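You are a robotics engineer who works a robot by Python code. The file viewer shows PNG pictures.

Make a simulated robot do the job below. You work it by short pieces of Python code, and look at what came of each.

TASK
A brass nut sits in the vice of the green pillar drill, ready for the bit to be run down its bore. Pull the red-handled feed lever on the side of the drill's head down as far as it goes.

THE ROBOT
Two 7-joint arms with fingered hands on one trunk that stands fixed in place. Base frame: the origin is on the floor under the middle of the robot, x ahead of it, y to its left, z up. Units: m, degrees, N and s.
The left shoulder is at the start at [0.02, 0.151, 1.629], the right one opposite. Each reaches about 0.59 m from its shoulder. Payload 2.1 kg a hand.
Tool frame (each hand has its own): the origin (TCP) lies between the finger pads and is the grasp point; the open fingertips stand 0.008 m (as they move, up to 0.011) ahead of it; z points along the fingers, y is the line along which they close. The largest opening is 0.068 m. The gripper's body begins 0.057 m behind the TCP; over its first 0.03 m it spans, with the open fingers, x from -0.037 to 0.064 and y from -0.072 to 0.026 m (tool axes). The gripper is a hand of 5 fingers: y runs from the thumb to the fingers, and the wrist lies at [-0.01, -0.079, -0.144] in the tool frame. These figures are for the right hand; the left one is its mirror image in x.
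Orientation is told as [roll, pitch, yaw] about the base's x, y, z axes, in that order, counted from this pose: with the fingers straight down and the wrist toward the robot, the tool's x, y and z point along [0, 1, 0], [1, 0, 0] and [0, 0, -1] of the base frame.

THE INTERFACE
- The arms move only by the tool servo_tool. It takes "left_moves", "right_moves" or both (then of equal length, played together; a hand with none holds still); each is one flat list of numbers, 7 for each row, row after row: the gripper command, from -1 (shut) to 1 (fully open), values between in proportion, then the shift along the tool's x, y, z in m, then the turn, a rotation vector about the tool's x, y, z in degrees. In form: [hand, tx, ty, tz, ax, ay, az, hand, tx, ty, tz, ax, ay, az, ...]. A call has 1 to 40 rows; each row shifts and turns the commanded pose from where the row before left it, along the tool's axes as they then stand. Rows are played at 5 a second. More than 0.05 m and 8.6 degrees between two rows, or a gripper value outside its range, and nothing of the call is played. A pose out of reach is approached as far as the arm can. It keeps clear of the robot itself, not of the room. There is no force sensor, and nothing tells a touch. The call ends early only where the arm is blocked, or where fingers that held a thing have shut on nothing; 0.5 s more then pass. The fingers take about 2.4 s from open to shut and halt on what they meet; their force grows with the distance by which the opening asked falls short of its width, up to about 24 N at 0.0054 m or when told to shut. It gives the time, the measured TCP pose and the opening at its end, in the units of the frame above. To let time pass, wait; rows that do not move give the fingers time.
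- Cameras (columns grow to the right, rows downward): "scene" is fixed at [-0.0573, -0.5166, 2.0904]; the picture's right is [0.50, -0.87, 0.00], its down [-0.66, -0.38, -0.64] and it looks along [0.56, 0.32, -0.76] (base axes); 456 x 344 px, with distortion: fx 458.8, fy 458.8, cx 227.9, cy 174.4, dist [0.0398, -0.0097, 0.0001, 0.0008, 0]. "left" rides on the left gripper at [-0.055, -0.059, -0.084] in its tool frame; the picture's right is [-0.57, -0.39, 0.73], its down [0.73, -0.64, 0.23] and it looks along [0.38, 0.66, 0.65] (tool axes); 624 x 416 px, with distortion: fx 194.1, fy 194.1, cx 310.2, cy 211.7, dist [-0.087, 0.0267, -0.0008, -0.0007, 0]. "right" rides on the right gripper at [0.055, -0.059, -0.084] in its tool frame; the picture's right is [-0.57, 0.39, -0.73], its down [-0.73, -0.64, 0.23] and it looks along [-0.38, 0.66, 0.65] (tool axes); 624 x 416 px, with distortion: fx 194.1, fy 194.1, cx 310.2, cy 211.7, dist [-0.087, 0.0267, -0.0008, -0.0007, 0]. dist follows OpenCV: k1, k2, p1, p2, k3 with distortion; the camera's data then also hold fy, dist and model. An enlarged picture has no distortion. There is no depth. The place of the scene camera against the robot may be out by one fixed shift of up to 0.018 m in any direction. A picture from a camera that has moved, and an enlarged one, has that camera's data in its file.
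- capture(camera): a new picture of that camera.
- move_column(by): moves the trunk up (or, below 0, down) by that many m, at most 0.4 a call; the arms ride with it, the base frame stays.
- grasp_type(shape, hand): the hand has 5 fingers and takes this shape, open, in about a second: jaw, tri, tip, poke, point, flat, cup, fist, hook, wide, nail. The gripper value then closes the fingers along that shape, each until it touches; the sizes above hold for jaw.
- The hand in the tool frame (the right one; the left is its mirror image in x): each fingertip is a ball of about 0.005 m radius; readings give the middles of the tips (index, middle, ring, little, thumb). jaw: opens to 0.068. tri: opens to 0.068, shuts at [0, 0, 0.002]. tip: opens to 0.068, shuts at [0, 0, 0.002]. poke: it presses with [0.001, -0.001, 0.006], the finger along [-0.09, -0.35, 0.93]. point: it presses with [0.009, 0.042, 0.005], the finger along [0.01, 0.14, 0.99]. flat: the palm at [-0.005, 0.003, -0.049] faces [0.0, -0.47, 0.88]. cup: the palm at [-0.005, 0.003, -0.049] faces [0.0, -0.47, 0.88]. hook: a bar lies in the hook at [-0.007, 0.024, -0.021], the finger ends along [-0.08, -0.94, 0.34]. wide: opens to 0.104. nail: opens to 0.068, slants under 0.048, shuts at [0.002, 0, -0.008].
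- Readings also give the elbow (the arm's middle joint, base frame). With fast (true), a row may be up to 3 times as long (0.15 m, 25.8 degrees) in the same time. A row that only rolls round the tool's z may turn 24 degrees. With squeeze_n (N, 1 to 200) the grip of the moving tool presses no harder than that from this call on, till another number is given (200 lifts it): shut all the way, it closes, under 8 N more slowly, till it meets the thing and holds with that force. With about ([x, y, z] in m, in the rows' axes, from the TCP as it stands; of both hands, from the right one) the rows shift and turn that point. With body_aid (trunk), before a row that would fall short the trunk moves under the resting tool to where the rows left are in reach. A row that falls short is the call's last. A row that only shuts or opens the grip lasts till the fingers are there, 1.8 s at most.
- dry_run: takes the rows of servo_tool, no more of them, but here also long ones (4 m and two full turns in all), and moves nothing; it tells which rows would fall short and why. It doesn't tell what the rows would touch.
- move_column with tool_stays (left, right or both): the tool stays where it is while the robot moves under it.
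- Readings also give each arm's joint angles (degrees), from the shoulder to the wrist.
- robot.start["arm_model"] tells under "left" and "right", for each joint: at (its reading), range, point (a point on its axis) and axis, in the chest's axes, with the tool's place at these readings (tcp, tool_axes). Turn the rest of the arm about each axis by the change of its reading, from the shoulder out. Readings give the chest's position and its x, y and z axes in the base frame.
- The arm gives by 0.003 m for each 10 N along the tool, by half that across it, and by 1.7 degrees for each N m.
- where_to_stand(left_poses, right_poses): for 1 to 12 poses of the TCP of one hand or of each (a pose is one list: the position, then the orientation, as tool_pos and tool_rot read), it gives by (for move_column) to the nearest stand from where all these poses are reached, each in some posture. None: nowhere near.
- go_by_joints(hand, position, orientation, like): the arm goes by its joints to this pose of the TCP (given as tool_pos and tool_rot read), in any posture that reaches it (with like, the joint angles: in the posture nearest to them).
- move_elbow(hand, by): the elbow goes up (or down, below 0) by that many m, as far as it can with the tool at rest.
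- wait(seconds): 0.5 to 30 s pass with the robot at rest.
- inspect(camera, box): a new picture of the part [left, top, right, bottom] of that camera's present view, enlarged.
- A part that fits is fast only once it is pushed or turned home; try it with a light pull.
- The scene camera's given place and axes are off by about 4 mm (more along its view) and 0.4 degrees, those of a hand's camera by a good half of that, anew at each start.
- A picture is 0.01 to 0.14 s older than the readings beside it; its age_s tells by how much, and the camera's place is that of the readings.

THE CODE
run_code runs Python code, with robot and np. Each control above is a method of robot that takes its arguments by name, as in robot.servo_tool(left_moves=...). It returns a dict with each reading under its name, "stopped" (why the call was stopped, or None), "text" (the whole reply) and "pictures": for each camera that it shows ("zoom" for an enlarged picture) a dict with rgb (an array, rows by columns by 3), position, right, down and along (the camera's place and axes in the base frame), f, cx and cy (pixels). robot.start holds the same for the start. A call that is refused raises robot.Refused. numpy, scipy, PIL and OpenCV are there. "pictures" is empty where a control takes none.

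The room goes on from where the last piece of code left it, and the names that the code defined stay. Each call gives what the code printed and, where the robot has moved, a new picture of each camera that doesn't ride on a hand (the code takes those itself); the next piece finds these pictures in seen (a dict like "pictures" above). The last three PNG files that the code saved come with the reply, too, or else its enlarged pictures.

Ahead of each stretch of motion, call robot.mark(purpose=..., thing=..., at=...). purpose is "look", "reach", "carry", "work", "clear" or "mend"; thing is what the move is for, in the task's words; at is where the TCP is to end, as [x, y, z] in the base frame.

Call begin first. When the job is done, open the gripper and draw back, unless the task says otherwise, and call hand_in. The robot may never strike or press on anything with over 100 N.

Request:
begin()

```text
The code runs in /workdir/runs/start0.
clock: 0.0
left_tool_pos: [0.3459, -0.0291, 1.5883]
left_tool_rot: [0.0, 0.1, 0.2]
left_gripper_width: 0.0678
left_shape: jaw
left_fingertips: [[-0.0043, 0.0382, 0.0017], [0.0072, 0.0393, 0.0031], [0.0179, 0.0389, -0.0002], [0.0278, 0.037, -0.0125], [0.0, -0.0392, 0.0014]]
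left_joint angles: [119.7, 14.4, -97.4, 98.9, 81.4, -82.0, 85.7]
left_elbow: [0.2107, 0.1812, 1.7359]
right_tool_pos: [0.1943, -0.2308, 1.6877]
right_tool_rot: [0.1, 0.1, 0.0]
right_gripper_width: 0.0679
right_shape: jaw
right_fingertips: [[0.0038, 0.038, 0.002], [-0.0071, 0.0387, 0.0028], [-0.0179, 0.0391, 0.0003], [-0.0278, 0.0373, -0.0121], [0.0008, -0.0388, 0.0009]]
right_joint angles: [16.4, 103.4, 45.1, 125.1, -65.6, 101.4, -134.9]
right_elbow: [0.0188, -0.3577, 1.6994]
trunk travel left (down, up): [-0.868, 0.036]
chest position: [0.0048, -0.0032, 1.6295]
chest axes: [[1.0, 0.0002, -0.0028], [-0.0002, 1.0, 0.0017], [0.0028, -0.0017, 1.0]]
at 0 s; pictures: scene
```

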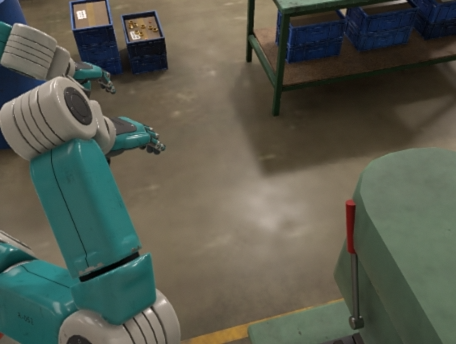

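```python
from PIL import Image
import os, json
print(os.getcwd())
print({k:v for k,v in robot.start.items() if k not in('pictures','text')})
P={}
for c in ['scene','left','right']:
    r=robot.capture(camera=c)
    p=r['pictures'][c]; P[c]=p
    print(c,{k:v for k,v in p.items() if k!='rgb'})
    im=Image.fromarray(p['rgb']); im.resize((im.width*2,im.height*2),Image.LANCZOS).save(c+'0.png')
```

```text
/workdir/runs/start0
{'stopped': None, 'clock': 0.0, 'left_tool_pos': [0.3459, -0.0291, 1.5883], 'left_tool_rot': [0.0, 0.1, 0.2], 'left_gripper_width': 0.0678, 'left_shape': 'jaw', 'left_fingertips': [[-0.0043, 0.0382, 0.0017], [0.0072, 0.0393, 0.0031], [0.0179, 0.0389, -0.0002], [0.0278, 0.037, -0.0125], [0.0, -0.0392, 0.0014]], 'left_joint angles': [119.7, 14.4, -97.4, 98.9, 81.4, -82.0, 85.7], 'left_elbow': [0.2107, 0.1812, 1.7359], 'right_tool_pos': [0.1943, -0.2308, 1.6877], 'right_tool_rot': [0.1, 0.1, 0.0], 'right_gripper_width': 0.0679, 'right_shape': 'jaw', 'right_fingertips': [[0.0038, 0.038, 0.002], [-0.0071, 0.0387, 0.0028], [-0.0179, 0.0391, 0.0003], [-0.0278, 0.0373, -0.0121], [0.0008, -0.0388, 0.0009]], 'right_joint angles': [16.4, 103.4, 45.1, 125.1, -65.6, 101.4, -134.9], 'right_elbow': [0.0188, -0.3577, 1.6994], 'trunk travel left (down, up)': [-0.868, 0.036], 'chest position': [0.0048, -0.0032, 1.6295], 'chest axes': [[1.0, 0.0002, -0.0028], [-0.0002, 1.0, 0.0017], [0.0028, -0.0017, 1.0]], 'arm_model': {'left': {'at': [119.67, 14.35, -97.4, 98.91, 81.37, -82.04, 85.72], 'range': [[-66.0, 170.0], [-23.0, 147.0], [-147.0, 147.0], [2.0, 144.0], [-164.0, 164.0], [-115.0, 115.0], [-172.0, 172.0]], 'point': [[0.0155, 0.0945, 0.0001], [0.0155, 0.1537, 0.0], [0.0706, 0.17, 0.0315], [0.2061, 0.1836, 0.1055], [0.2375, 0.1224, 0.1135], [0.2572, -0.013, 0.105], [0.2905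, -0.0131, 0.0612]], 'axis': [[0.0, -1.0, 0.0017], [-0.4975, 0.0015, 0.8675], [-0.8404, -0.2487, -0.4815], [0.4656, 0.1233, -0.8764], [-0.1438, 0.9876, 0.0625], [-0.7935, -0.0773, -0.6036], [-0.6055, 0.0016, 0.7958]], 'slides': [False, False, False, False, False, False, False], 'tcp': [0.3371, -0.0232, -0.0385], 'tool_axes': [[-0.0012, 1.0, -0.0029], [1.0, 0.0012, 0.0047], [0.0047, -0.0029, -1.0]]}, 'right': {'at': [16.41, 103.36, 45.07, 125.14, -65.65, 101.45, -134.93], 'range': [[-66.0, 170.0], [-23.0, 147.0], [-147.0, 147.0], [2.0, 144.0], [-164.0, 164.0], [-115.0, 115.0], [-172.0, 172.0]], 'point': [[0.0155, -0.0888, 0.0004], [0.0155, -0.148, 0.0005], [0.0112, -0.2117, 0.0151], [0.0133, -0.3562, 0.0711], [0.0467, -0.3292, 0.1254], [0.1058, -0.2339, 0.2044], [0.1391, -0.234, 0.1606]], 'axis': [[0.0, -1.0, 0.0017], [-0.9585, -0.0005, -0.2852], [-0.0659, -0.9725, 0.2232], [-0.8745, 0.164, 0.4565], [0.4309, 0.6948, 0.5758], [-0.5635, 0.7056, -0.4297], [0.6053, -0.0013, -0.796]], 'slides': [False, False, False, False, False, False, False], 'tcp': [0.1857, -0.2242, 0.0609], 'tool_axes': [[0.0001, 1.0, -0.0016], [1.0, 0.0, 0.0044], [0.0044, -0.0016, -1.0]]}}}
scene {'position': array([-0.0573, -0.5166,  2.0904]), 'right': array([ 0.4995, -0.8663,  0.    ]), 'down': array([-0.6622, -0.3818, -0.6447]), 'along': array([ 0.5585,  0.322 , -0.7644]), 'f': 458.8, 'cx': 227.9, 'cy': 174.4, 'fy': 458.8, 'dist': array([ 0.0398, -0.0097,  0.0001,  0.0008,  0.    ]), 'model': 'radial', 'age_s': 0.039}
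left {'position': array([ 0.2876, -0.0843,  1.6717]), 'right': array([-0.3886, -0.5668, -0.7265]), 'down': array([-0.6413,  0.7325, -0.2284]), 'along': array([ 0.6615,  0.3772, -0.6481]), 'f': 194.1, 'cx': 310.2, 'cy': 211.7, 'fy': 194.1, 'dist': array([-0.087 ,  0.0267, -0.0008, -0.0007,  0.    ]), 'model': 'radial', 'age_s': 0.024}
right {'position': array([ 0.1369, -0.1739,  1.7728]), 'right': array([ 0.3886, -0.5679,  0.7257]), 'down': array([-0.6408, -0.7324, -0.23  ]), 'along': array([ 0.662 , -0.3756, -0.6486]), 'f': 194.1, 'cx': 310.2, 'cy': 211.7, 'fy': 194.1, 'dist': array([-0.087 ,  0.0267, -0.0008, -0.0007,  0.    ]), 'model': 'radial', 'age_s': 0.046}
at 0 s; pictures: scene0.png, left0.png, right0.png
```

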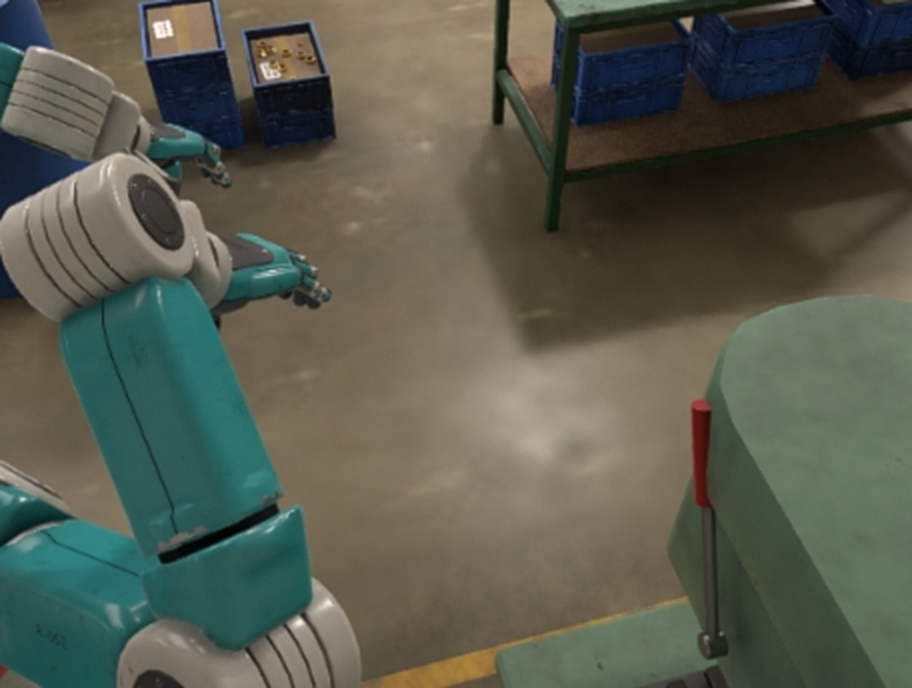

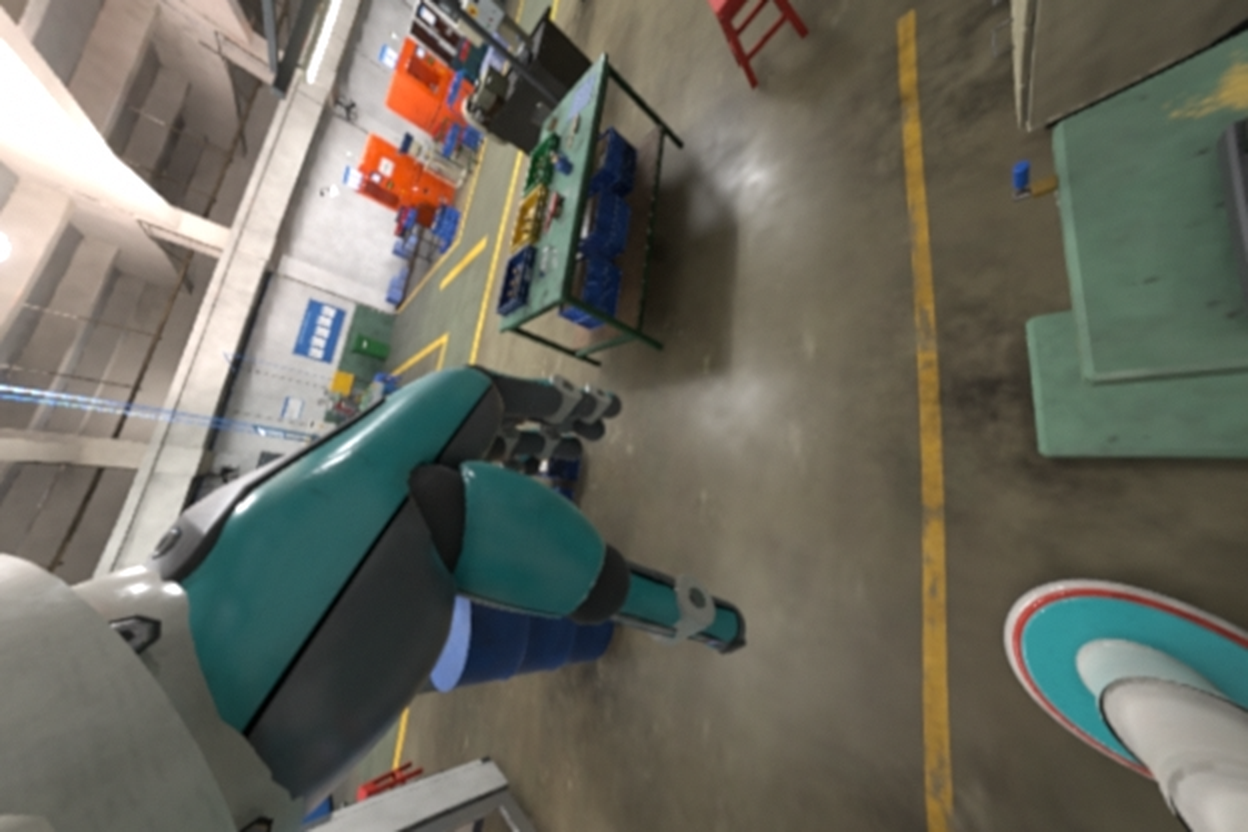

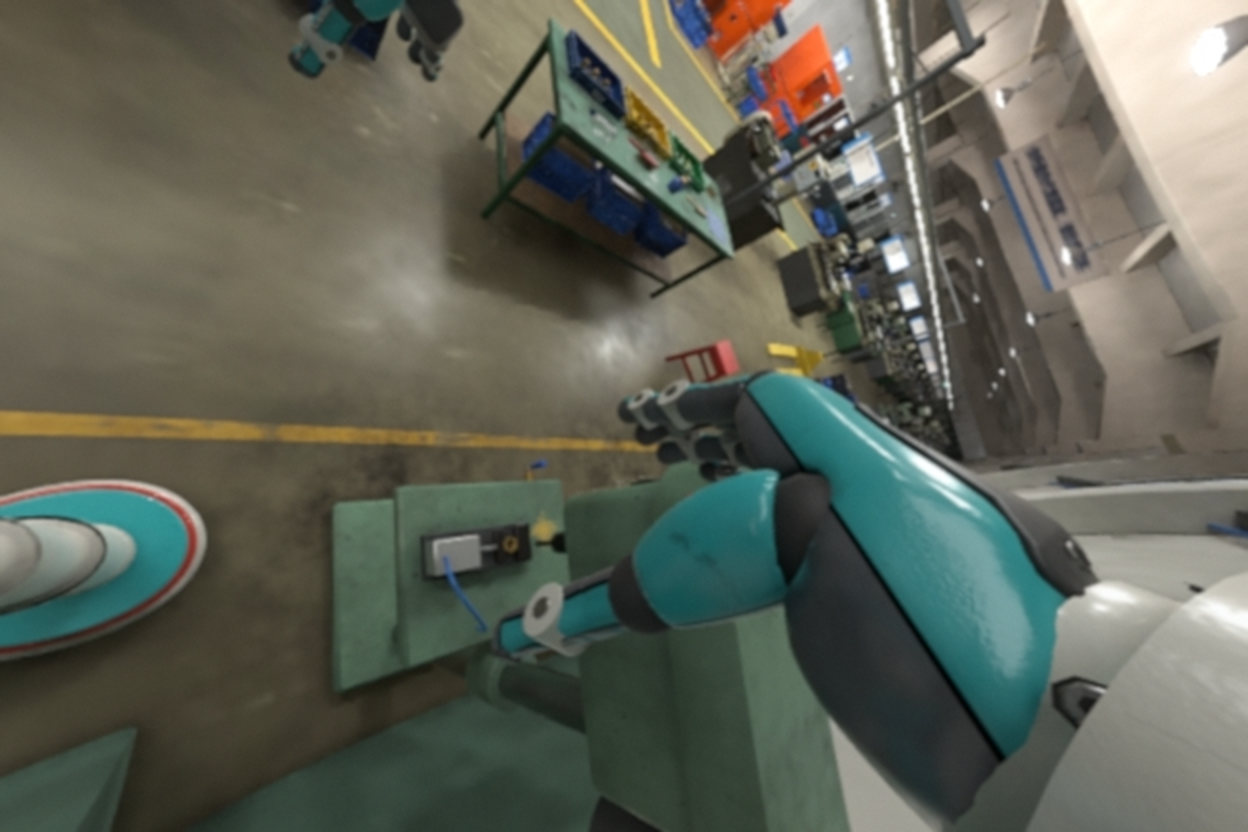

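```python
Z={}
def zoom(c,box,name):
    r=robot.inspect(camera=c,box=box); p=r['pictures']['zoom']; Z[name]=p
    print(name,p['rgb'].shape,{k:v for k,v in p.items() if k!='rgb'})
    im=Image.fromarray(p['rgb']); 
    if im.width<700: im=im.resize((im.width*2,im.height*2),Image.LANCZOS)
    im.save(name+'.png'); return p
zoom('scene',[270,184,456,344],'z1')
zoom('scene',[325,290,390,344],'z2')
zoom('right',[200,190,420,380],'z3')
```

```text
z1 (347, 456, 3) {'position': array([-0.0573, -0.5166,  2.0904]), 'right': array([ 0.4995, -0.8663,  0.    ]), 'down': array([-0.6622, -0.3818, -0.6447]), 'along': array([ 0.5585,  0.322 , -0.7644]), 'f': 1000.0, 'cx': -41.8, 'cy': -20.8, 'age_s': 0.039}
z2 (347, 456, 3) {'position': array([-0.0573, -0.5166,  2.0904]), 'right': array([ 0.4995, -0.8663,  0.    ]), 'down': array([-0.6622, -0.3818, -0.6447]), 'along': array([ 0.5585,  0.322 , -0.7644]), 'f': 2967.1, 'cx': -603.5, 'cy': -742.1, 'age_s': 0.039}
z3 (414, 624, 3) {'position': array([ 0.1369, -0.1739,  1.7728]), 'right': array([ 0.3886, -0.5679,  0.7257]), 'down': array([-0.6408, -0.7324, -0.23  ]), 'along': array([ 0.662 , -0.3756, -0.6486]), 'f': 395.2, 'cx': 311.7, 'cy': 45.2, 'age_s': 0.046}
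at 0 s; pictures: z1.png, z2.png, z3.png
```

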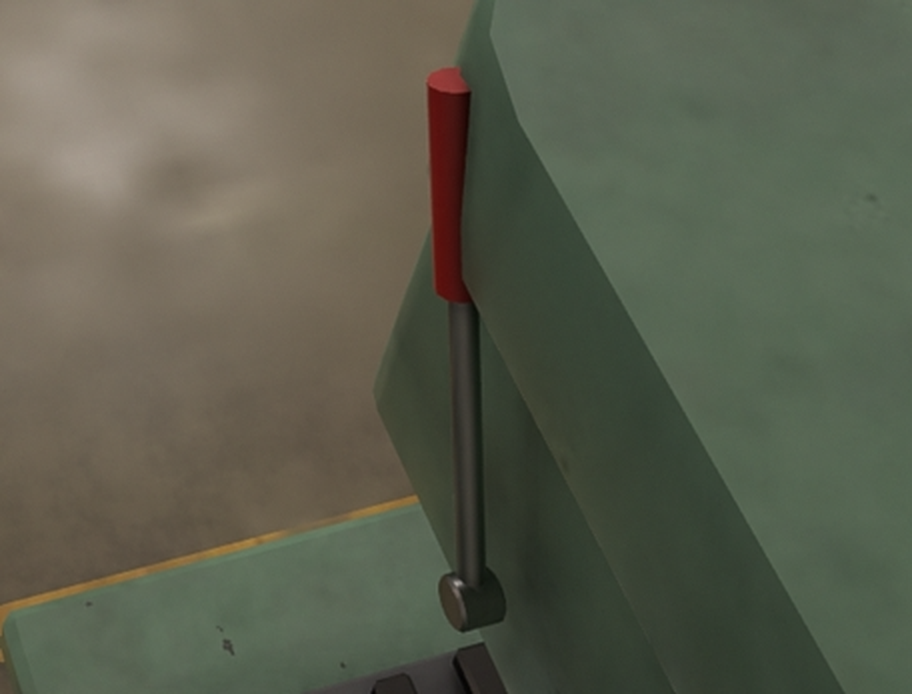

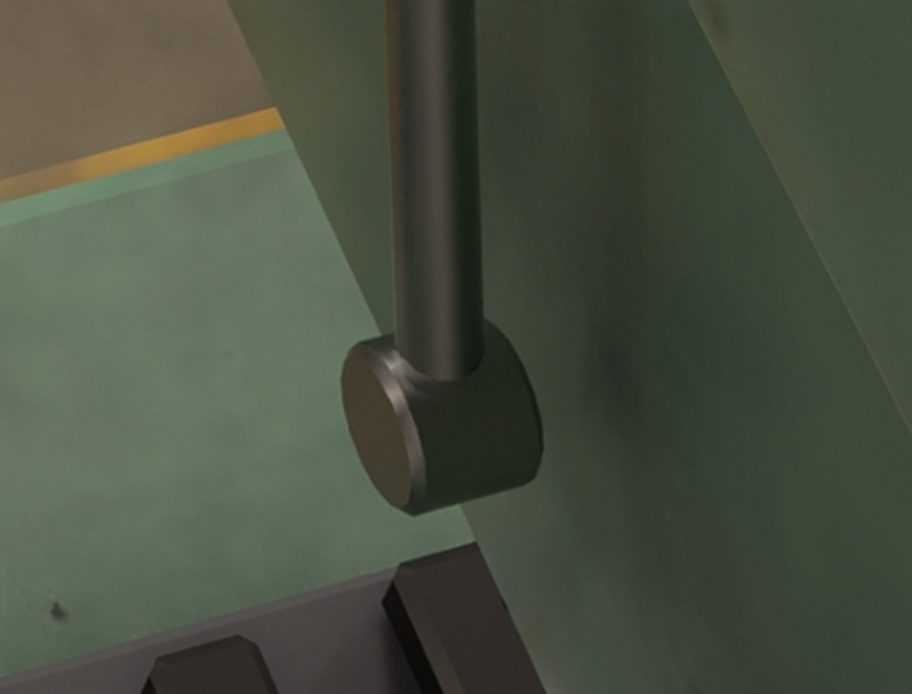

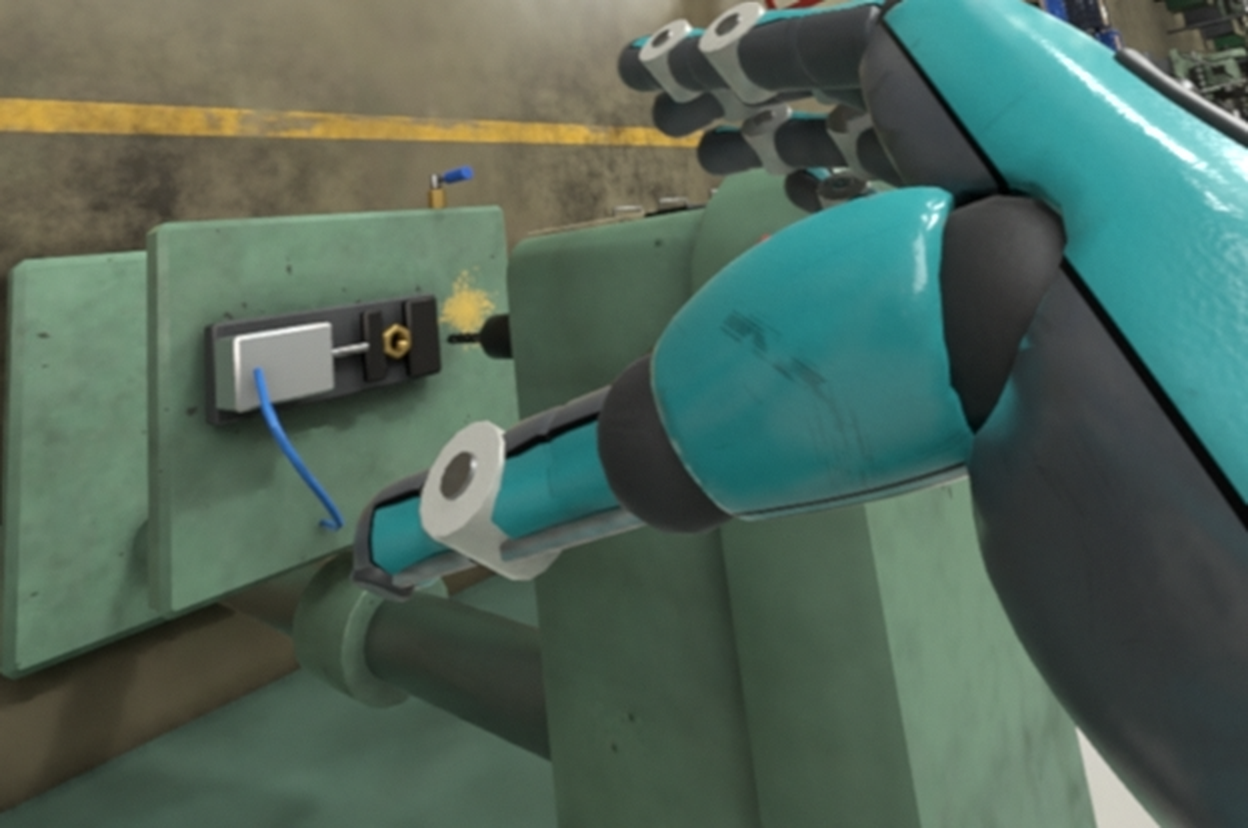

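```python
import cv2
from scipy.spatial.transform import Rotation as Rot
np.set_printoptions(precision=4,suppress=True)
def ray(p,u,v,s=1):
    u=(u+.5)/s-.5; v=(v+.5)/s-.5
    if 'dist' in p:
        K=np.array([[p['f'],0,p['cx']],[0,p['fy'],p['cy']],[0,0,1]])
        x,y=cv2.undistortPointsIter(np.array([[[u,v]]],float),K,np.array(p['dist']),None,None,(3,100,1e-9))[0,0]
    else: x=(u-p['cx'])/p['f']; y=(v-p['cy'])/p['f']
    d=p['along']+x*p['right']+y*p['down']; return np.array(p['position']),d/np.linalg.norm(d)
def proj(p,X,s=1):
    X=np.atleast_2d(X)-p['position']; c=np.stack([X@p['right'],X@p['down'],X@p['along']],1)
    K=np.array([[p['f'],0,p['cx']],[0,p['f'],p['cy']],[0,0,1.]])
    uv=cv2.projectPoints(c,np.zeros(3),np.zeros(3),K,np.array(p.get('dist',np.zeros(5))))[0][:,0]
    return (uv+.5)*s-.5
def tri(*rs):
    A=np.zeros((3,3));b=np.zeros(3)
    for o,d in rs:
        M=np.eye(3)-np.outer(d,d);A+=M;b+=M@o
    X=np.linalg.solve(A,b); return X,[round(float(np.linalg.norm(np.cross(X-o,d))),4) for o,d in rs]
def onz(r,z): o,d=r; return o+d*(z-o[2])/d[2]
print('tip',tri(ray(Z['z1'],450,72,2),ray(Z['z3'],765,238,2)))
print('head low front corner',tri(ray(Z['z1'],374,395,2),ray(Z['z3'],510,250,2)))
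print('table corner',tri(ray(Z['z1'],10,612,2),ray(Z['z3'],158,228,2),ray(P['left'],1088,378,2)))
print('jaw corner',tri(ray(Z['z2'],400,565,2),ray(Z['z3'],410,300,2)))
def head(p,a,b,z=1.5,s=2):
    A=onz(ray(p,*a,s),z);B=onz(ray(p,*b,s),z);d=B-A;return np.degrees(np.arctan2(d[1],d[0])),A,B
print(head(Z['z2'],(230,0),(547,690)))
print(head(Z['z1'],(522,127),(842,690)))
print(head(Z['z1'],(480,320),(674,690)))
print(head(Z['z3'],(508,280),(556,820)))
print(head(Z['z3'],(866,510),(918,820)))
print(head(Z['z3'],(165,224),(495,206)))
zoom('right',[310,225,360,265],'z4')
zoom('scene',[325,190,385,260],'z5')
```

```text
tip (array([ 0.4249, -0.4651,  1.5046]), [0.0029, 0.0029])
head low front corner (array([ 0.4587, -0.4771,  1.2201]), [0.0069, 0.0069])
table corner (array([ 0.4079, -0.317 ,  0.8496]), [0.0002, 0.0062, 0.0063])
jaw corner (array([ 0.5036, -0.5701,  0.9075]), [0.0031, 0.0031])
(np.float64(-134.9676901210706), array([ 0.2705, -0.5059,  1.5   ]), array([ 0.2162, -0.5602,  1.5   ]))
(np.float64(-134.91184436059126), array([ 0.4144, -0.4965,  1.5   ]), array([ 0.2659, -0.6455,  1.5   ]))
(np.float64(-134.3742844186546), array([ 0.3312, -0.5105,  1.5   ]), array([ 0.2411, -0.6025,  1.5   ]))
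(np.float64(-135.46239846364838), array([ 0.289 , -0.3314,  1.5   ]), array([ 0.148 , -0.4701,  1.5   ]))
(np.float64(-135.8910901879575), array([ 0.3565, -0.6406,  1.5   ]), array([ 0.2364, -0.7569,  1.5   ]))
(np.float64(-44.92630017091391), array([ 0.2177, -0.2155,  1.5   ]), array([ 0.3091, -0.3067,  1.5   ]))
z4 (414, 624, 3) {'position': array([ 0.1369, -0.1739,  1.7728]), 'right': array([ 0.3886, -0.5679,  0.7257]), 'down': array([-0.6408, -0.7324, -0.23  ]), 'along': array([ 0.662 , -0.3756, -0.6486]), 'f': 1971.6, 'cx': 56.3, 'cy': -135.2, 'age_s': 0.046}
z5 (347, 456, 3) {'position': array([-0.0573, -0.5166,  2.0904]), 'right': array([ 0.4995, -0.8663,  0.    ]), 'down': array([-0.6622, -0.3818, -0.6447]), 'along': array([ 0.5585,  0.322 , -0.7644]), 'f': 2280.0, 'cx': -400.6, 'cy': -77.2, 'age_s': 0.039}
at 0 s; pictures: z4.png, z5.png
```

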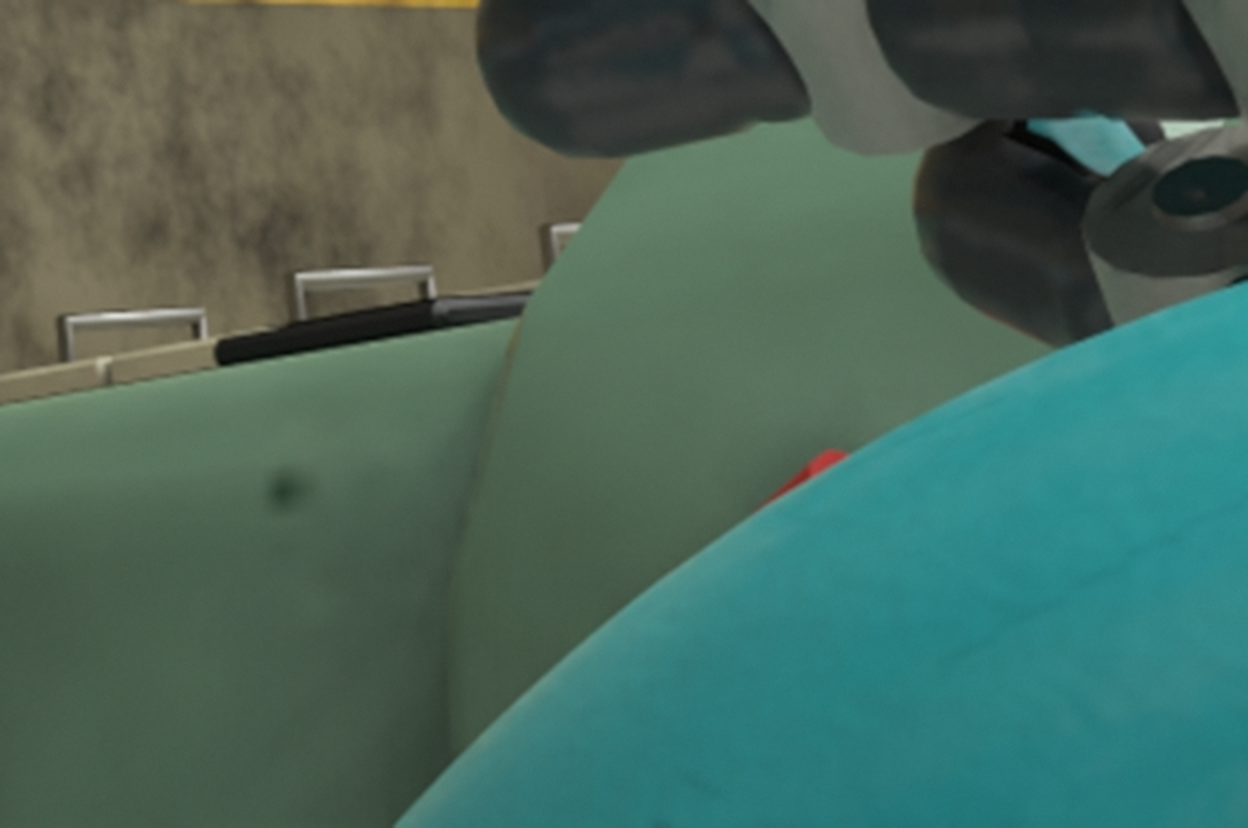

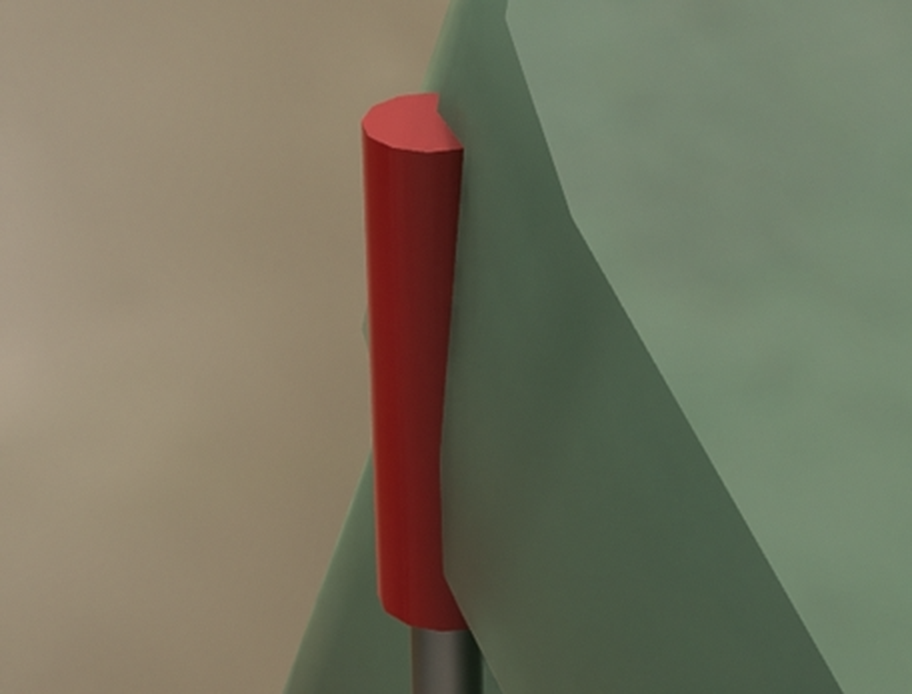

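```python
F=np.array([1,1,0])/2**.5; N=np.array([-1,1,0])/2**.5; U=np.array([0,0,1.])
B=np.stack([F,N,U])
def onn(r,n): o,d=r; return o+d*(n-o@N)/(d@N)
for a in [(430,95),(400,98),(375,108)]:
    X,e=tri(ray(Z['z5'],*a,2),ray(Z['z4'],828,451,2)); print(X,B@X,e)
for n in [-0.615,-0.63,-0.645]:
    t=onn(ray(Z['z5'],415,122,2),n); h=onn(ray(Z['z5'],430,604,2),n); hub=onn(ray(Z['z2'],442,415,2),n)
    print(n,'tip',B@t,'hlow',B@h,'hub',B@hub,hub,np.linalg.norm(t-hub),np.linalg.norm(h-hub),np.degrees(np.arctan2((t-hub)@F,(t-hub)@U)))
    c=P['scene']['position'];al=P['scene']['along']
    print('  diam',104/2/2280*((t-c)@al),88/2/2967*((hub-c)@al))
    for nm,a in [('cover top',(572,217)),('cover bot',(445,578))]:
        print('  ',nm,B@onn(ray(Z['z5'],*a,2),n-0.003))
print(B@np.array([ 0.4587, -0.4771,  1.2201]),B@np.array([ 0.4079, -0.317 ,  0.8496]))
print('nut',B@onz(ray(Z['z3'],397,340,2),0.91))
print('shoulder',B@np.array([0.02,-0.151,1.629]))
```

```text
[ 0.4282 -0.4665  1.5043] [-0.0271 -0.6327  1.5043] [0.0029, 0.0029]
[ 0.4235 -0.4627  1.5075] [-0.0277 -0.6266  1.5075] [0.0037, 0.0037]
[ 0.4195 -0.4598  1.5095] [-0.0285 -0.6217  1.5095] [0.0049, 0.0049]
-0.615 tip [-0.048  -0.615   1.5254] hlow [-0.0899 -0.615   1.4499] hub [-0.1606 -0.615   1.3333] [ 0.3213 -0.5484  1.3333] 0.22272314136338575 0.1364202291036465 30.366630292354376
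  diam 0.016037141409911304 0.011566618619013393
   cover top [-0.0843 -0.618   1.5483]
   cover bot [-0.0876 -0.618   1.453 ]
-0.63 tip [-0.0295 -0.63    1.4962] hlow [-0.0735 -0.63    1.4168] hub [-0.1479 -0.63    1.2941] [ 0.3409 -0.5501  1.2941] 0.2342343387921422 0.1434709566610765 30.36663029235433
  diam 0.016866003196936718 0.012164426416135634
   cover top [-0.0678 -0.633   1.5206]
   cover bot [-0.0713 -0.633   1.4204]
-0.645 tip [-0.011 -0.645  1.467] hlow [-0.0572 -0.645   1.3837] hub [-0.1353 -0.645   1.255 ] [ 0.3604 -0.5517  1.255 ] 0.24574553622089845 0.1505216842185067 30.366630292354312
  diam 0.017694864983962142 0.012762234213257877
   cover top [-0.0514 -0.648   1.4928]
   cover bot [-0.055  -0.648   1.3878]
[-0.013  -0.6617  1.2201] [ 0.0643 -0.5126  0.8496]
nut [-0.0885 -0.7396  0.91  ]
shoulder [-0.0926 -0.1209  1.629 ]
at 0 s; pictures: none, as the robot has not moved
```

```python
R0=np.array([[0,1,0],[1,0,0],[0,0,-1.]]).T
def Rof(rpy): return Rot.from_euler('xyz',rpy,degrees=True).as_matrix()@R0
def rpy(R): return Rot.from_matrix(R@R0.T).as_euler('xyz',degrees=True)
HUB=B.T@np.array([-0.148,-0.629,1.296])
def rad(th): a=np.radians(th); return np.sin(a)*F+np.cos(a)*U
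def tan(th): a=np.radians(th); return np.cos(a)*F-np.sin(a)*U
def pose(th,r=0.21,out=0.0):
    return HUB+r*rad(th)+out*N, np.stack([rad(th),-tan(th),-N],1)
def pl(p): return [float(x) for x in list(p[0])+list(rpy(p[1]))]
for ths in [(30,),(30,60,90),(30,60,90,120),(30,60,90,120,150),(30,60,90,120,150,180)]:
    ps=[pl(pose(30,out=0.08))]+[pl(pose(t)) for t in ths]
    print(ths,robot.where_to_stand(right_poses=ps)['text'])
from scipy.optimize import least_squares
M=robot.start['arm_model']['right']
lo,hi=np.array(M['range']).T
def fk(q,pts=False):
    R=np.eye(3);t=np.zeros(3);ps=[]
    for i in range(7):
        a=np.array(M['axis'][i]);a/=np.linalg.norm(a);p=np.array(M['point'][i])
        ps.append(R@p+t)
        Ri=Rot.from_rotvec(a*np.radians(q[i]-M['at'][i])).as_matrix()
        t=t+R@(p-Ri@p);R=R@Ri
    out=(R@np.array(M['tcp'])+t,R@np.array(M['tool_axes']).T)
    return out+(ps,) if pts else out
C0=np.array(robot.start['chest position'])
def ik(p,R,q0,C):
    def f(q):
        a,b=fk(q); return np.r_[(a+C-p)*1000,Rot.from_matrix(b@R.T).as_rotvec()*300,(q-q0)*0.01,(q-(lo+hi)/2)/(hi-lo)*0.5]
    s=least_squares(f,np.clip(q0,lo+1,hi-1),bounds=(lo,hi)); return s.x,np.linalg.norm(s.fun[:6])
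from scipy.spatial.transform import Slerp
p0=np.array(robot.start['right_tool_pos']);Rs=Rof(robot.start['right_tool_rot'])
for dz in [-0.15,-0.22,-0.3]:
    C=C0+[0,0,dz]; q=np.array(M['at']); p1,R1=pose(30,out=0.08); sl=Slerp([0,1],Rot.from_matrix([Rs,R1]))
    print(dz)
    for s in np.linspace(0,1,11)[1:]:
        q,e=ik((p0+[0,0,dz])*(1-s)+p1*s,sl(s).as_matrix(),q,C)
        if round(s*10)%2==0: print('  s',round(s,1),q.round(),round(e,1))
    for th in range(30,181,15):
        q,e=ik(*pose(th),q,C); print('  ',th,q.round(),round(e,1))
```

```text
(30,) by: -0.2
code5:11: UserWarning: Gimbal lock detected. Setting third angle to zero since it is not possible to uniquely determine all angles.
  ps=[pl(pose(30,out=0.08))]+[pl(pose(t)) for t in ths]
(30, 60, 90) by: None
(30, 60, 90, 120) by: None
(30, 60, 90, 120, 150) by: None
(30, 60, 90, 120, 150, 180) by: None
-0.15
  s 0.2 [  19.   83.   45.  136.  -95.  106. -126.] 0.0
  s 0.4 [  10.   66.   47.  144. -130.  101. -124.] 6.1
  s 0.6 [ -66.   75.   86.  144. -164.   80.  -78.] 10.4
  s 0.8 [ -66.   85.   89.  133. -164.   93.  -64.] 93.2
  s 1.0 [ -49.  134.   11.  100. -157.  109.   18.] 0.0
   30 [ -66.  139.   15.   63. -154.   85.   15.] 0.0
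   45 [ -66.  147.    6.   70. -152.   89.   12.] 30.6
   60 [ -66.  147.    5.   78. -161.   94.    3.] 68.6
   75 [ -66.  147.    3.   84. -164.   95.   -7.] 110.0
   90 [ -66.  147.    2.   88. -164.   94.  -18.] 158.4
   105 [ -66.  147.    2.   91. -164.   91.  -31.] 204.7
   120 [ -66.  147.    1.   93. -164.   85.  -45.] 244.8
   135 [ -66.  147.    1.   93. -164.   77.  -61.] 276.9
   150 [ -66.  147.   -1.   93. -164.   68.  -77.] 300.0
   165 [ -66.  147.   -4.   92. -164.   58.  -92.] 313.9
   180 [ -66.   92.   29.   65. -164.  -16. -172.] 263.8
-0.22
  s 0.2 [  21.   88.   43.  133.  -93.  104. -126.] 0.0
  s 0.4 [  16.   74.   43.  141. -125.  102. -120.] 0.0
  s 0.6 [   9.   67.   33.  142. -162.   92. -106.] 0.0
  s 0.8 [ -66.   88.   96.  130. -164.   93.  -69.] 66.3
  s 1.0 [ -34.  132.   12.  101. -159.  105.    4.] 0.0
   30 [ -53.  138.   17.   65. -155.   82.    3.] 0.0
   45 [ -65.  146.   14.   58. -156.   83.   -0.] 0.0
   60 [ -66.  147.   10.   68. -163.   89.   -5.] 28.1
   75 [ -66.  147.    6.   75. -164.   92.  -11.] 70.2
   90 [ -66.  147.    4.   81. -164.   92.  -21.] 118.7
   105 [ -66.  147.    3.   86. -164.   90.  -32.] 163.8
   120 [ -66.  147.    2.   89. -164.   85.  -46.] 202.9
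   135 [ -66.  147.    1.   89. -164.   77.  -62.] 234.6
   150 [ -66.  147.   -1.   89. -164.   68.  -77.] 258.0
   165 [ -66.  147.   -4.   88. -164.   59.  -92.] 273.1
   180 [ -66.  147.   -9.   87. -164.   49. -106.] 280.3
-0.3
  s 0.2 [  22.   93.   42.  129.  -90.  101. -127.] 0.0
  s 0.4 [  22.   84.   39.  134. -119.   99. -117.] 0.0
  s 0.6 [  17.   83.   29.  134. -150.   92.  -98.] 0.0
  s 0.8 [   6.  114.    8.  122. -164.   89.  -44.] 0.0
  s 1.0 [ -25.  130.   21.   95. -161.   99.  -16.] 0.0
   30 [ -46.  138.   25.   57. -156.   75.  -14.] 0.0
   45 [ -54.  144.   20.   57. -160.   77.  -14.] 0.0
   60 [ -61.  147.   15.   58. -164.   80.  -16.] 7.7
   75 [ -63.  147.   10.   65. -164.   83.  -19.] 52.2
   90 [ -66.  147.    6.   70. -164.   85.  -25.] 93.6
   105 [ -66.  147.    4.   76. -164.   85.  -35.] 132.6
   120 [ -66.  147.    3.   80. -164.   82.  -48.] 167.7
   135 [ -66.  147.    1.   82. -164.   75.  -63.] 197.3
   150 [ -66.  147.   -1.   82. -164.   66.  -79.] 220.3
   165 [ -66.  147.   -5.   82. -164.   56.  -93.] 236.7
   180 [ -66.  147.  -10.   81. -164.   47. -106.] 246.9
at 0 s; pictures: scene
```

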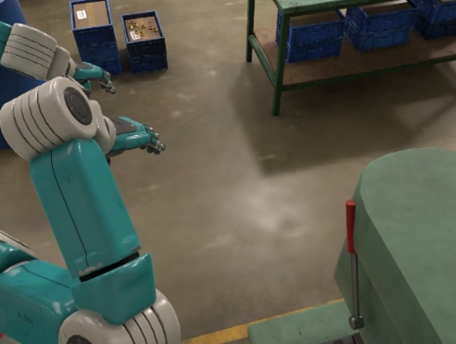

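```python
import warnings,time; warnings.filterwarnings('ignore')
AX=[np.array(a)/np.linalg.norm(a) for a in M['axis']];PT=[np.array(a) for a in M['point']]
KK=[np.array([[0,-a[2],a[1]],[a[2],0,-a[0]],[-a[1],a[0],0]]) for a in AX];KK2=[k@k for k in KK]
AT=np.array(M['at']);TC=np.array(M['tcp']);TA=np.array(M['tool_axes']).T;I3=np.eye(3)
def fkj(q):
    R=I3;t=np.zeros(3);ps=[];ax=[]
    for i in range(7):
        ps.append(R@PT[i]+t);ax.append(R@AX[i]);a=np.radians(q[i]-AT[i])
        Ri=I3+np.sin(a)*KK[i]+(1-np.cos(a))*KK2[i]
        t=t+R@(PT[i]-Ri@PT[i]);R=R@Ri
    return R@TC+t,R@TA,np.array(ps),np.array(ax)
def ik(p,R,q0,C,wc=0.5,wq=0.01):
    q0=np.array(q0,float)
    def f(q):
        a,b,_,_=fkj(q); return np.r_[(a+C-p)*1000,cv2.Rodrigues(b@R.T)[0].ravel()*300,(q-q0)*wq,(q-(lo+hi)/2)/(hi-lo)*wc]
    def j(q):
        a,b,ps,ax=fkj(q); k=np.pi/180
        return np.vstack([np.cross(ax,a-ps).T*1000*k,ax.T*300*k,np.eye(7)*wq,np.diag(wc/(hi-lo))])
    s=least_squares(f,np.clip(q0,lo+1,hi-1),j,bounds=(lo,hi),max_nfev=60); return s.x,np.linalg.norm(s.fun[:6])
rng=np.random.default_rng(0)
t0=time.time()
for dz in [-0.25,-0.35,-0.42]:
    C=C0+[0,0,dz]
    for th in [30,60,90,120,150]:
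        p,R=pose(th); w=p+R@[-0.01,-0.079,-0.144]
        sol=[ik(p,R,rng.uniform(lo,hi),C,wc=2,wq=0) for k in range(5)]
        sol.sort(key=lambda s:round(s[1])+np.abs((s[0]-(lo+hi)/2)/(hi-lo)).max())
        print(dz,th,round(np.linalg.norm(w-C-PT[1]),3),sol[0][0].round(),round(sol[0][1],1))
print(time.time()-t0)
for th in [30,45,60,75,88,105,120,150]:
    print(th,robot.where_to_stand(right_poses=[pl(pose(th))])['text'])
```

```text
-0.25 30 0.384 [ 80.   3.  56.  63.  42.  21. -48.] 0.0
-0.25 60 0.4 [  84.   -3.   95.   52.  113.  -42. -169.] 0.0
-0.25 90 0.424 [ 61.  27. -56.  14. -90. -63. 149.] 1.1
-0.25 120 0.45 [ 44.  25.  15.  14.  -0.  57. -28.] 24.4
-0.25 150 0.47 [  41.   42. -100.   14.  -80.  -63.  137.] 43.0
-0.35 30 0.409 [ 91.  33. -15.  43. -62. -55. 115.] 0.0
-0.35 60 0.399 [ 71.  31. -16.  52. -76. -48. 110.] 0.0
-0.35 90 0.396 [ 53.  17.  18.  55.  34.  25. -49.] 0.0
-0.35 120 0.402 [ 41.  18.  35.  50. 146. -31. 171.] 0.0
-0.35 150 0.414 [ 27.  46.  -7.  37.  13.  39. -32.] 0.0
-0.42 30 0.44 [ 117.   20.   39.   14. -132.  -41.  123.] 15.9
-0.42 60 0.413 [ 90.  14.  24.  38.  56.  29. -69.] 0.0
-0.42 90 0.391 [ 63.  38. -25.  58. -77. -38.  98.] 0.0
-0.42 120 0.381 [ 42.  53. -28.  65. -89. -32. 103.] 0.0
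-0.42 150 0.386 [ 18.  50.   8.  62.  -1.  19. -18.] 0.0
0.949683666229248
30 by: -0.2
45 by: -0.2
60 by: -0.3
75 by: -0.4
88 by: -0.4
105 by: -0.5
120 by: -0.5
150 by: -0.6
at 0 s; pictures: scene
```

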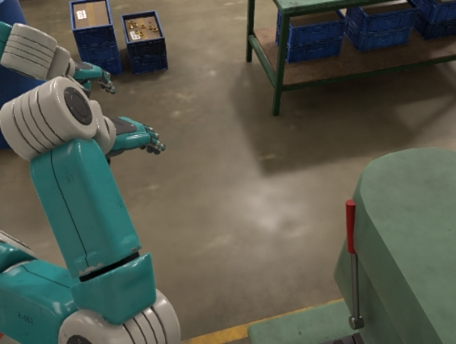

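```python
def pose(th,r=0.21,out=0.0,tilt=20,back=0.0,lean=0):
    R=np.stack([rad(th),-tan(th),-N],1)@Rot.from_euler('x',tilt,degrees=True).as_matrix()@Rot.from_euler('y',lean,degrees=True).as_matrix()
    return HUB+r*rad(th)+out*N-back*R[:,2],R
p,R=pose(30);print('z',B@R[:,2],'y',B@R[:,1])
for tilt in [-20,10,20,30]:
    for ths in [(30,),(30,60,88),(30,60,88,105),(30,60,88,120),(30,60,88,120,150)]:
        ps=[pl(pose(t,tilt=tilt)) for t in ths]
        print(tilt,ths,robot.where_to_stand(right_poses=ps)['text'])
for tilt in [-20,20]:
  for dz in [-0.25,-0.32,-0.38]:
    C=C0+[0,0,dz]
    print(tilt,dz,[round(np.linalg.norm(pose(th,tilt=tilt)[0]+pose(th,tilt=tilt)[1]@[-0.01,-0.079,-0.144]-C-PT[1]),3) for th in [30,60,90,120,150]])
```

```text
z [ 0.2962 -0.9397 -0.171 ] y [-0.8138 -0.342   0.4698]
-20 (30,) by: None
-20 (30, 60, 88) by: None
-20 (30, 60, 88, 105) by: None
-20 (30, 60, 88, 120) by: None
-20 (30, 60, 88, 120, 150) by: None
10 (30,) by: -0.2
10 (30, 60, 88) by: -0.3
10 (30, 60, 88, 105) by: -0.3
10 (30, 60, 88, 120) by: None
10 (30, 60, 88, 120, 150) by: None
20 (30,) by: -0.2
20 (30, 60, 88) by: -0.3
20 (30, 60, 88, 105) by: -0.3
20 (30, 60, 88, 120) by: -0.3
20 (30, 60, 88, 120, 150) by: None
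30 (30,) by: -0.1
30 (30, 60, 88) by: -0.2
30 (30, 60, 88, 105) by: -0.3
30 (30, 60, 88, 120) by: -0.3
30 (30, 60, 88, 120, 150) by: -0.3
-20 -0.25 [np.float64(0.428), np.float64(0.447), np.float64(0.473), np.float64(0.497), np.float64(0.515)]
-20 -0.32 [np.float64(0.438), np.float64(0.438), np.float64(0.446), np.float64(0.46), np.float64(0.475)]
-20 -0.38 [np.float64(0.455), np.float64(0.44), np.float64(0.432), np.float64(0.434), np.float64(0.446)]
20 -0.25 [np.float64(0.36), np.float64(0.369), np.float64(0.39), np.float64(0.416), np.float64(0.439)]
20 -0.32 [np.float64(0.381), np.float64(0.375), np.float64(0.376), np.float64(0.386), np.float64(0.4)]
20 -0.38 [np.float64(0.408), np.float64(0.39), np.float64(0.375), np.float64(0.369), np.float64(0.373)]
at 0 s; pictures: scene
```

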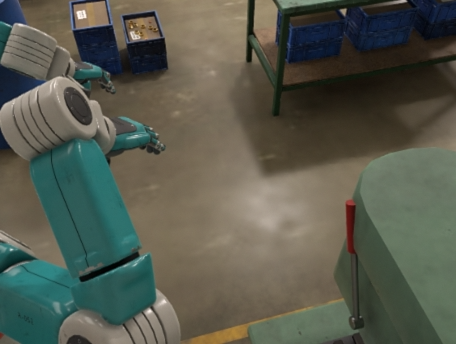

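```python
ps=[pl(pose(30,tilt=0,out=0.007)),pl(pose(55,tilt=15,out=-0.003)),pl(pose(88,tilt=20,out=-0.003)),pl(pose(115,tilt=20,out=-0.003))]
print(robot.where_to_stand(right_poses=ps)['text'])
robot.mark(purpose='reach',thing='red-handled feed lever',at=[0.194,-0.231,1.388])
S=robot.move_column(by=-0.3); print(S['text'])
def cap(c,name):
    r=robot.capture(camera=c);p=r['pictures'][c];Z[name]=p
    im=Image.fromarray(p['rgb']); im.resize((im.width*2,im.height*2),Image.LANCZOS).save(name+'.png'); return p
p=cap('right','r1'); print(proj(p,[HUB,HUB+0.233*rad(30)],2))
```

```text
by: -0.3
clock: 4.1
left_tool_pos: [0.345, -0.0273, 1.289]
left_tool_rot: [0.1, 0.1, 0.2]
left_gripper_width: 0.0678
left_shape: jaw
left_fingertips: [[-0.0043, 0.0382, 0.0017], [0.0072, 0.0393, 0.0031], [0.0179, 0.0389, -0.0002], [0.0278, 0.037, -0.0125], [0.0, -0.0392, 0.0014]]
left_joint angles: [97.0, 11.7, -69.5, 99.9, 61.0, -106.6, 78.4]
left_elbow: [0.2392, 0.17, 1.3581]
right_tool_pos: [0.1944, -0.2299, 1.388]
right_tool_rot: [0.1, 0.1, 0.0]
right_gripper_width: 0.0679
right_shape: jaw
right_fingertips: [[0.0038, 0.038, 0.002], [-0.0071, 0.0387, 0.0028], [-0.0179, 0.0391, 0.0003], [-0.0278, 0.0373, -0.0121], [0.0008, -0.0388, 0.0009]]
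right_joint angles: [30.3, 106.8, 31.0, 125.5, -63.0, 97.9, -136.8]
right_elbow: [0.0071, -0.3559, 1.4027]
trunk travel left (down, up): [-0.568, 0.336]
chest position: [0.0077, -0.0024, 1.3292]
chest axes: [[0.9998, 0.0001, -0.0217], [0.0, 1.0, 0.0017], [0.0217, -0.0017, 0.9998]]
[[ 779.8918  602.4594]
 [1001.3606  456.9611]]
at 4 s; pictures: scene, r1.png
```

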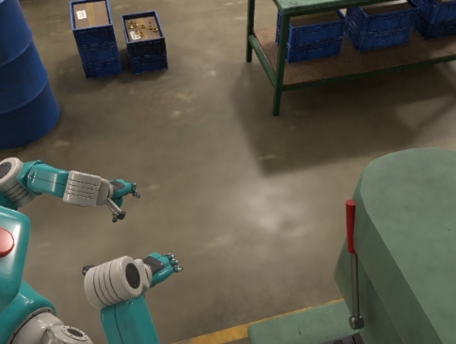

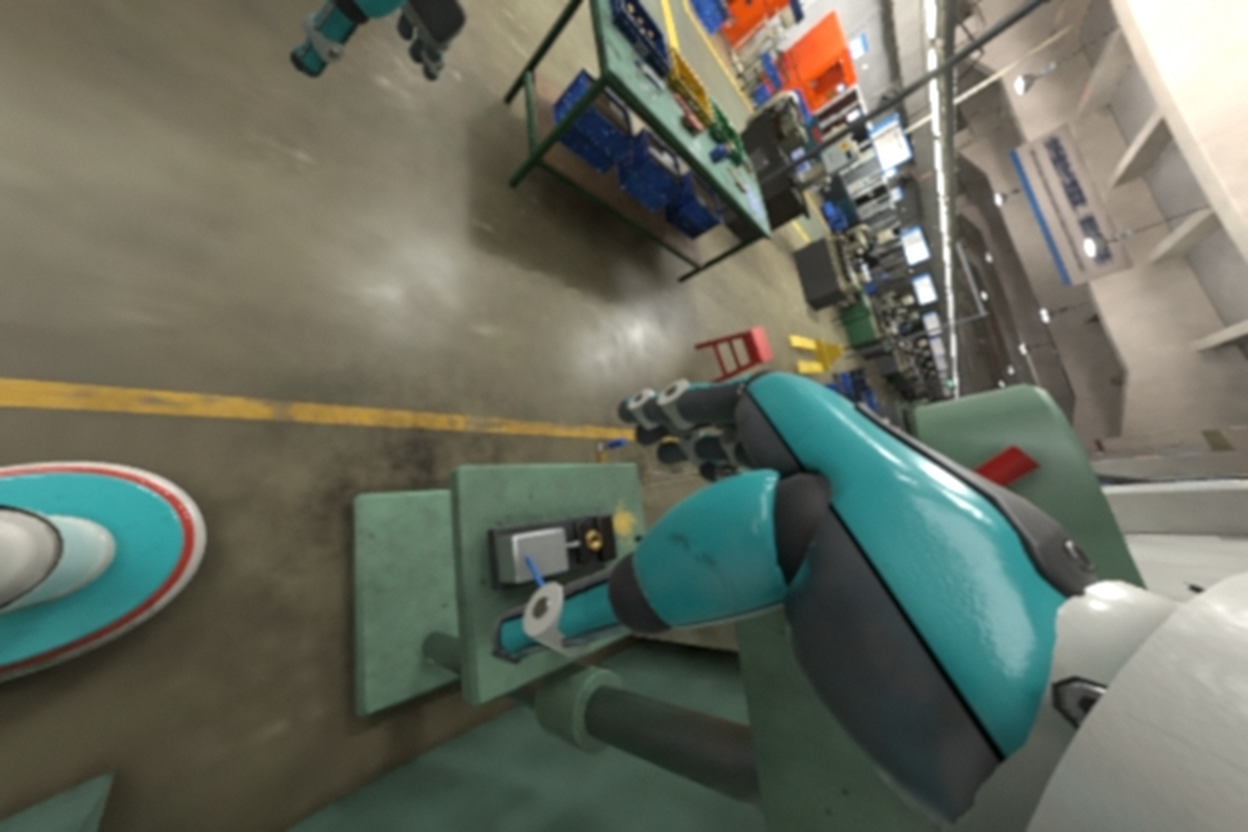

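```python
zoom('right',[470,200,545,255],'z6')
zoom('right',[215,205,345,310],'z7')
```

```text
z6 (414, 624, 3) {'position': array([ 0.1365, -0.1733,  1.4723]), 'right': array([ 0.3893, -0.5684,  0.7249]), 'down': array([-0.6408, -0.7325, -0.2301]), 'along': array([ 0.6617, -0.3749, -0.6493]), 'f': 1353.3, 'cx': -1160.1, 'cy': 85.9, 'age_s': 0.042}
z7 (414, 624, 3) {'position': array([ 0.1365, -0.1733,  1.4723]), 'right': array([ 0.3893, -0.5684,  0.7249]), 'down': array([-0.6408, -0.7325, -0.2301]), 'along': array([ 0.6617, -0.3749, -0.6493]), 'f': 735.3, 'cx': 431.8, 'cy': 25.7, 'age_s': 0.042}
at 4 s; pictures: z6.png, z7.png
```

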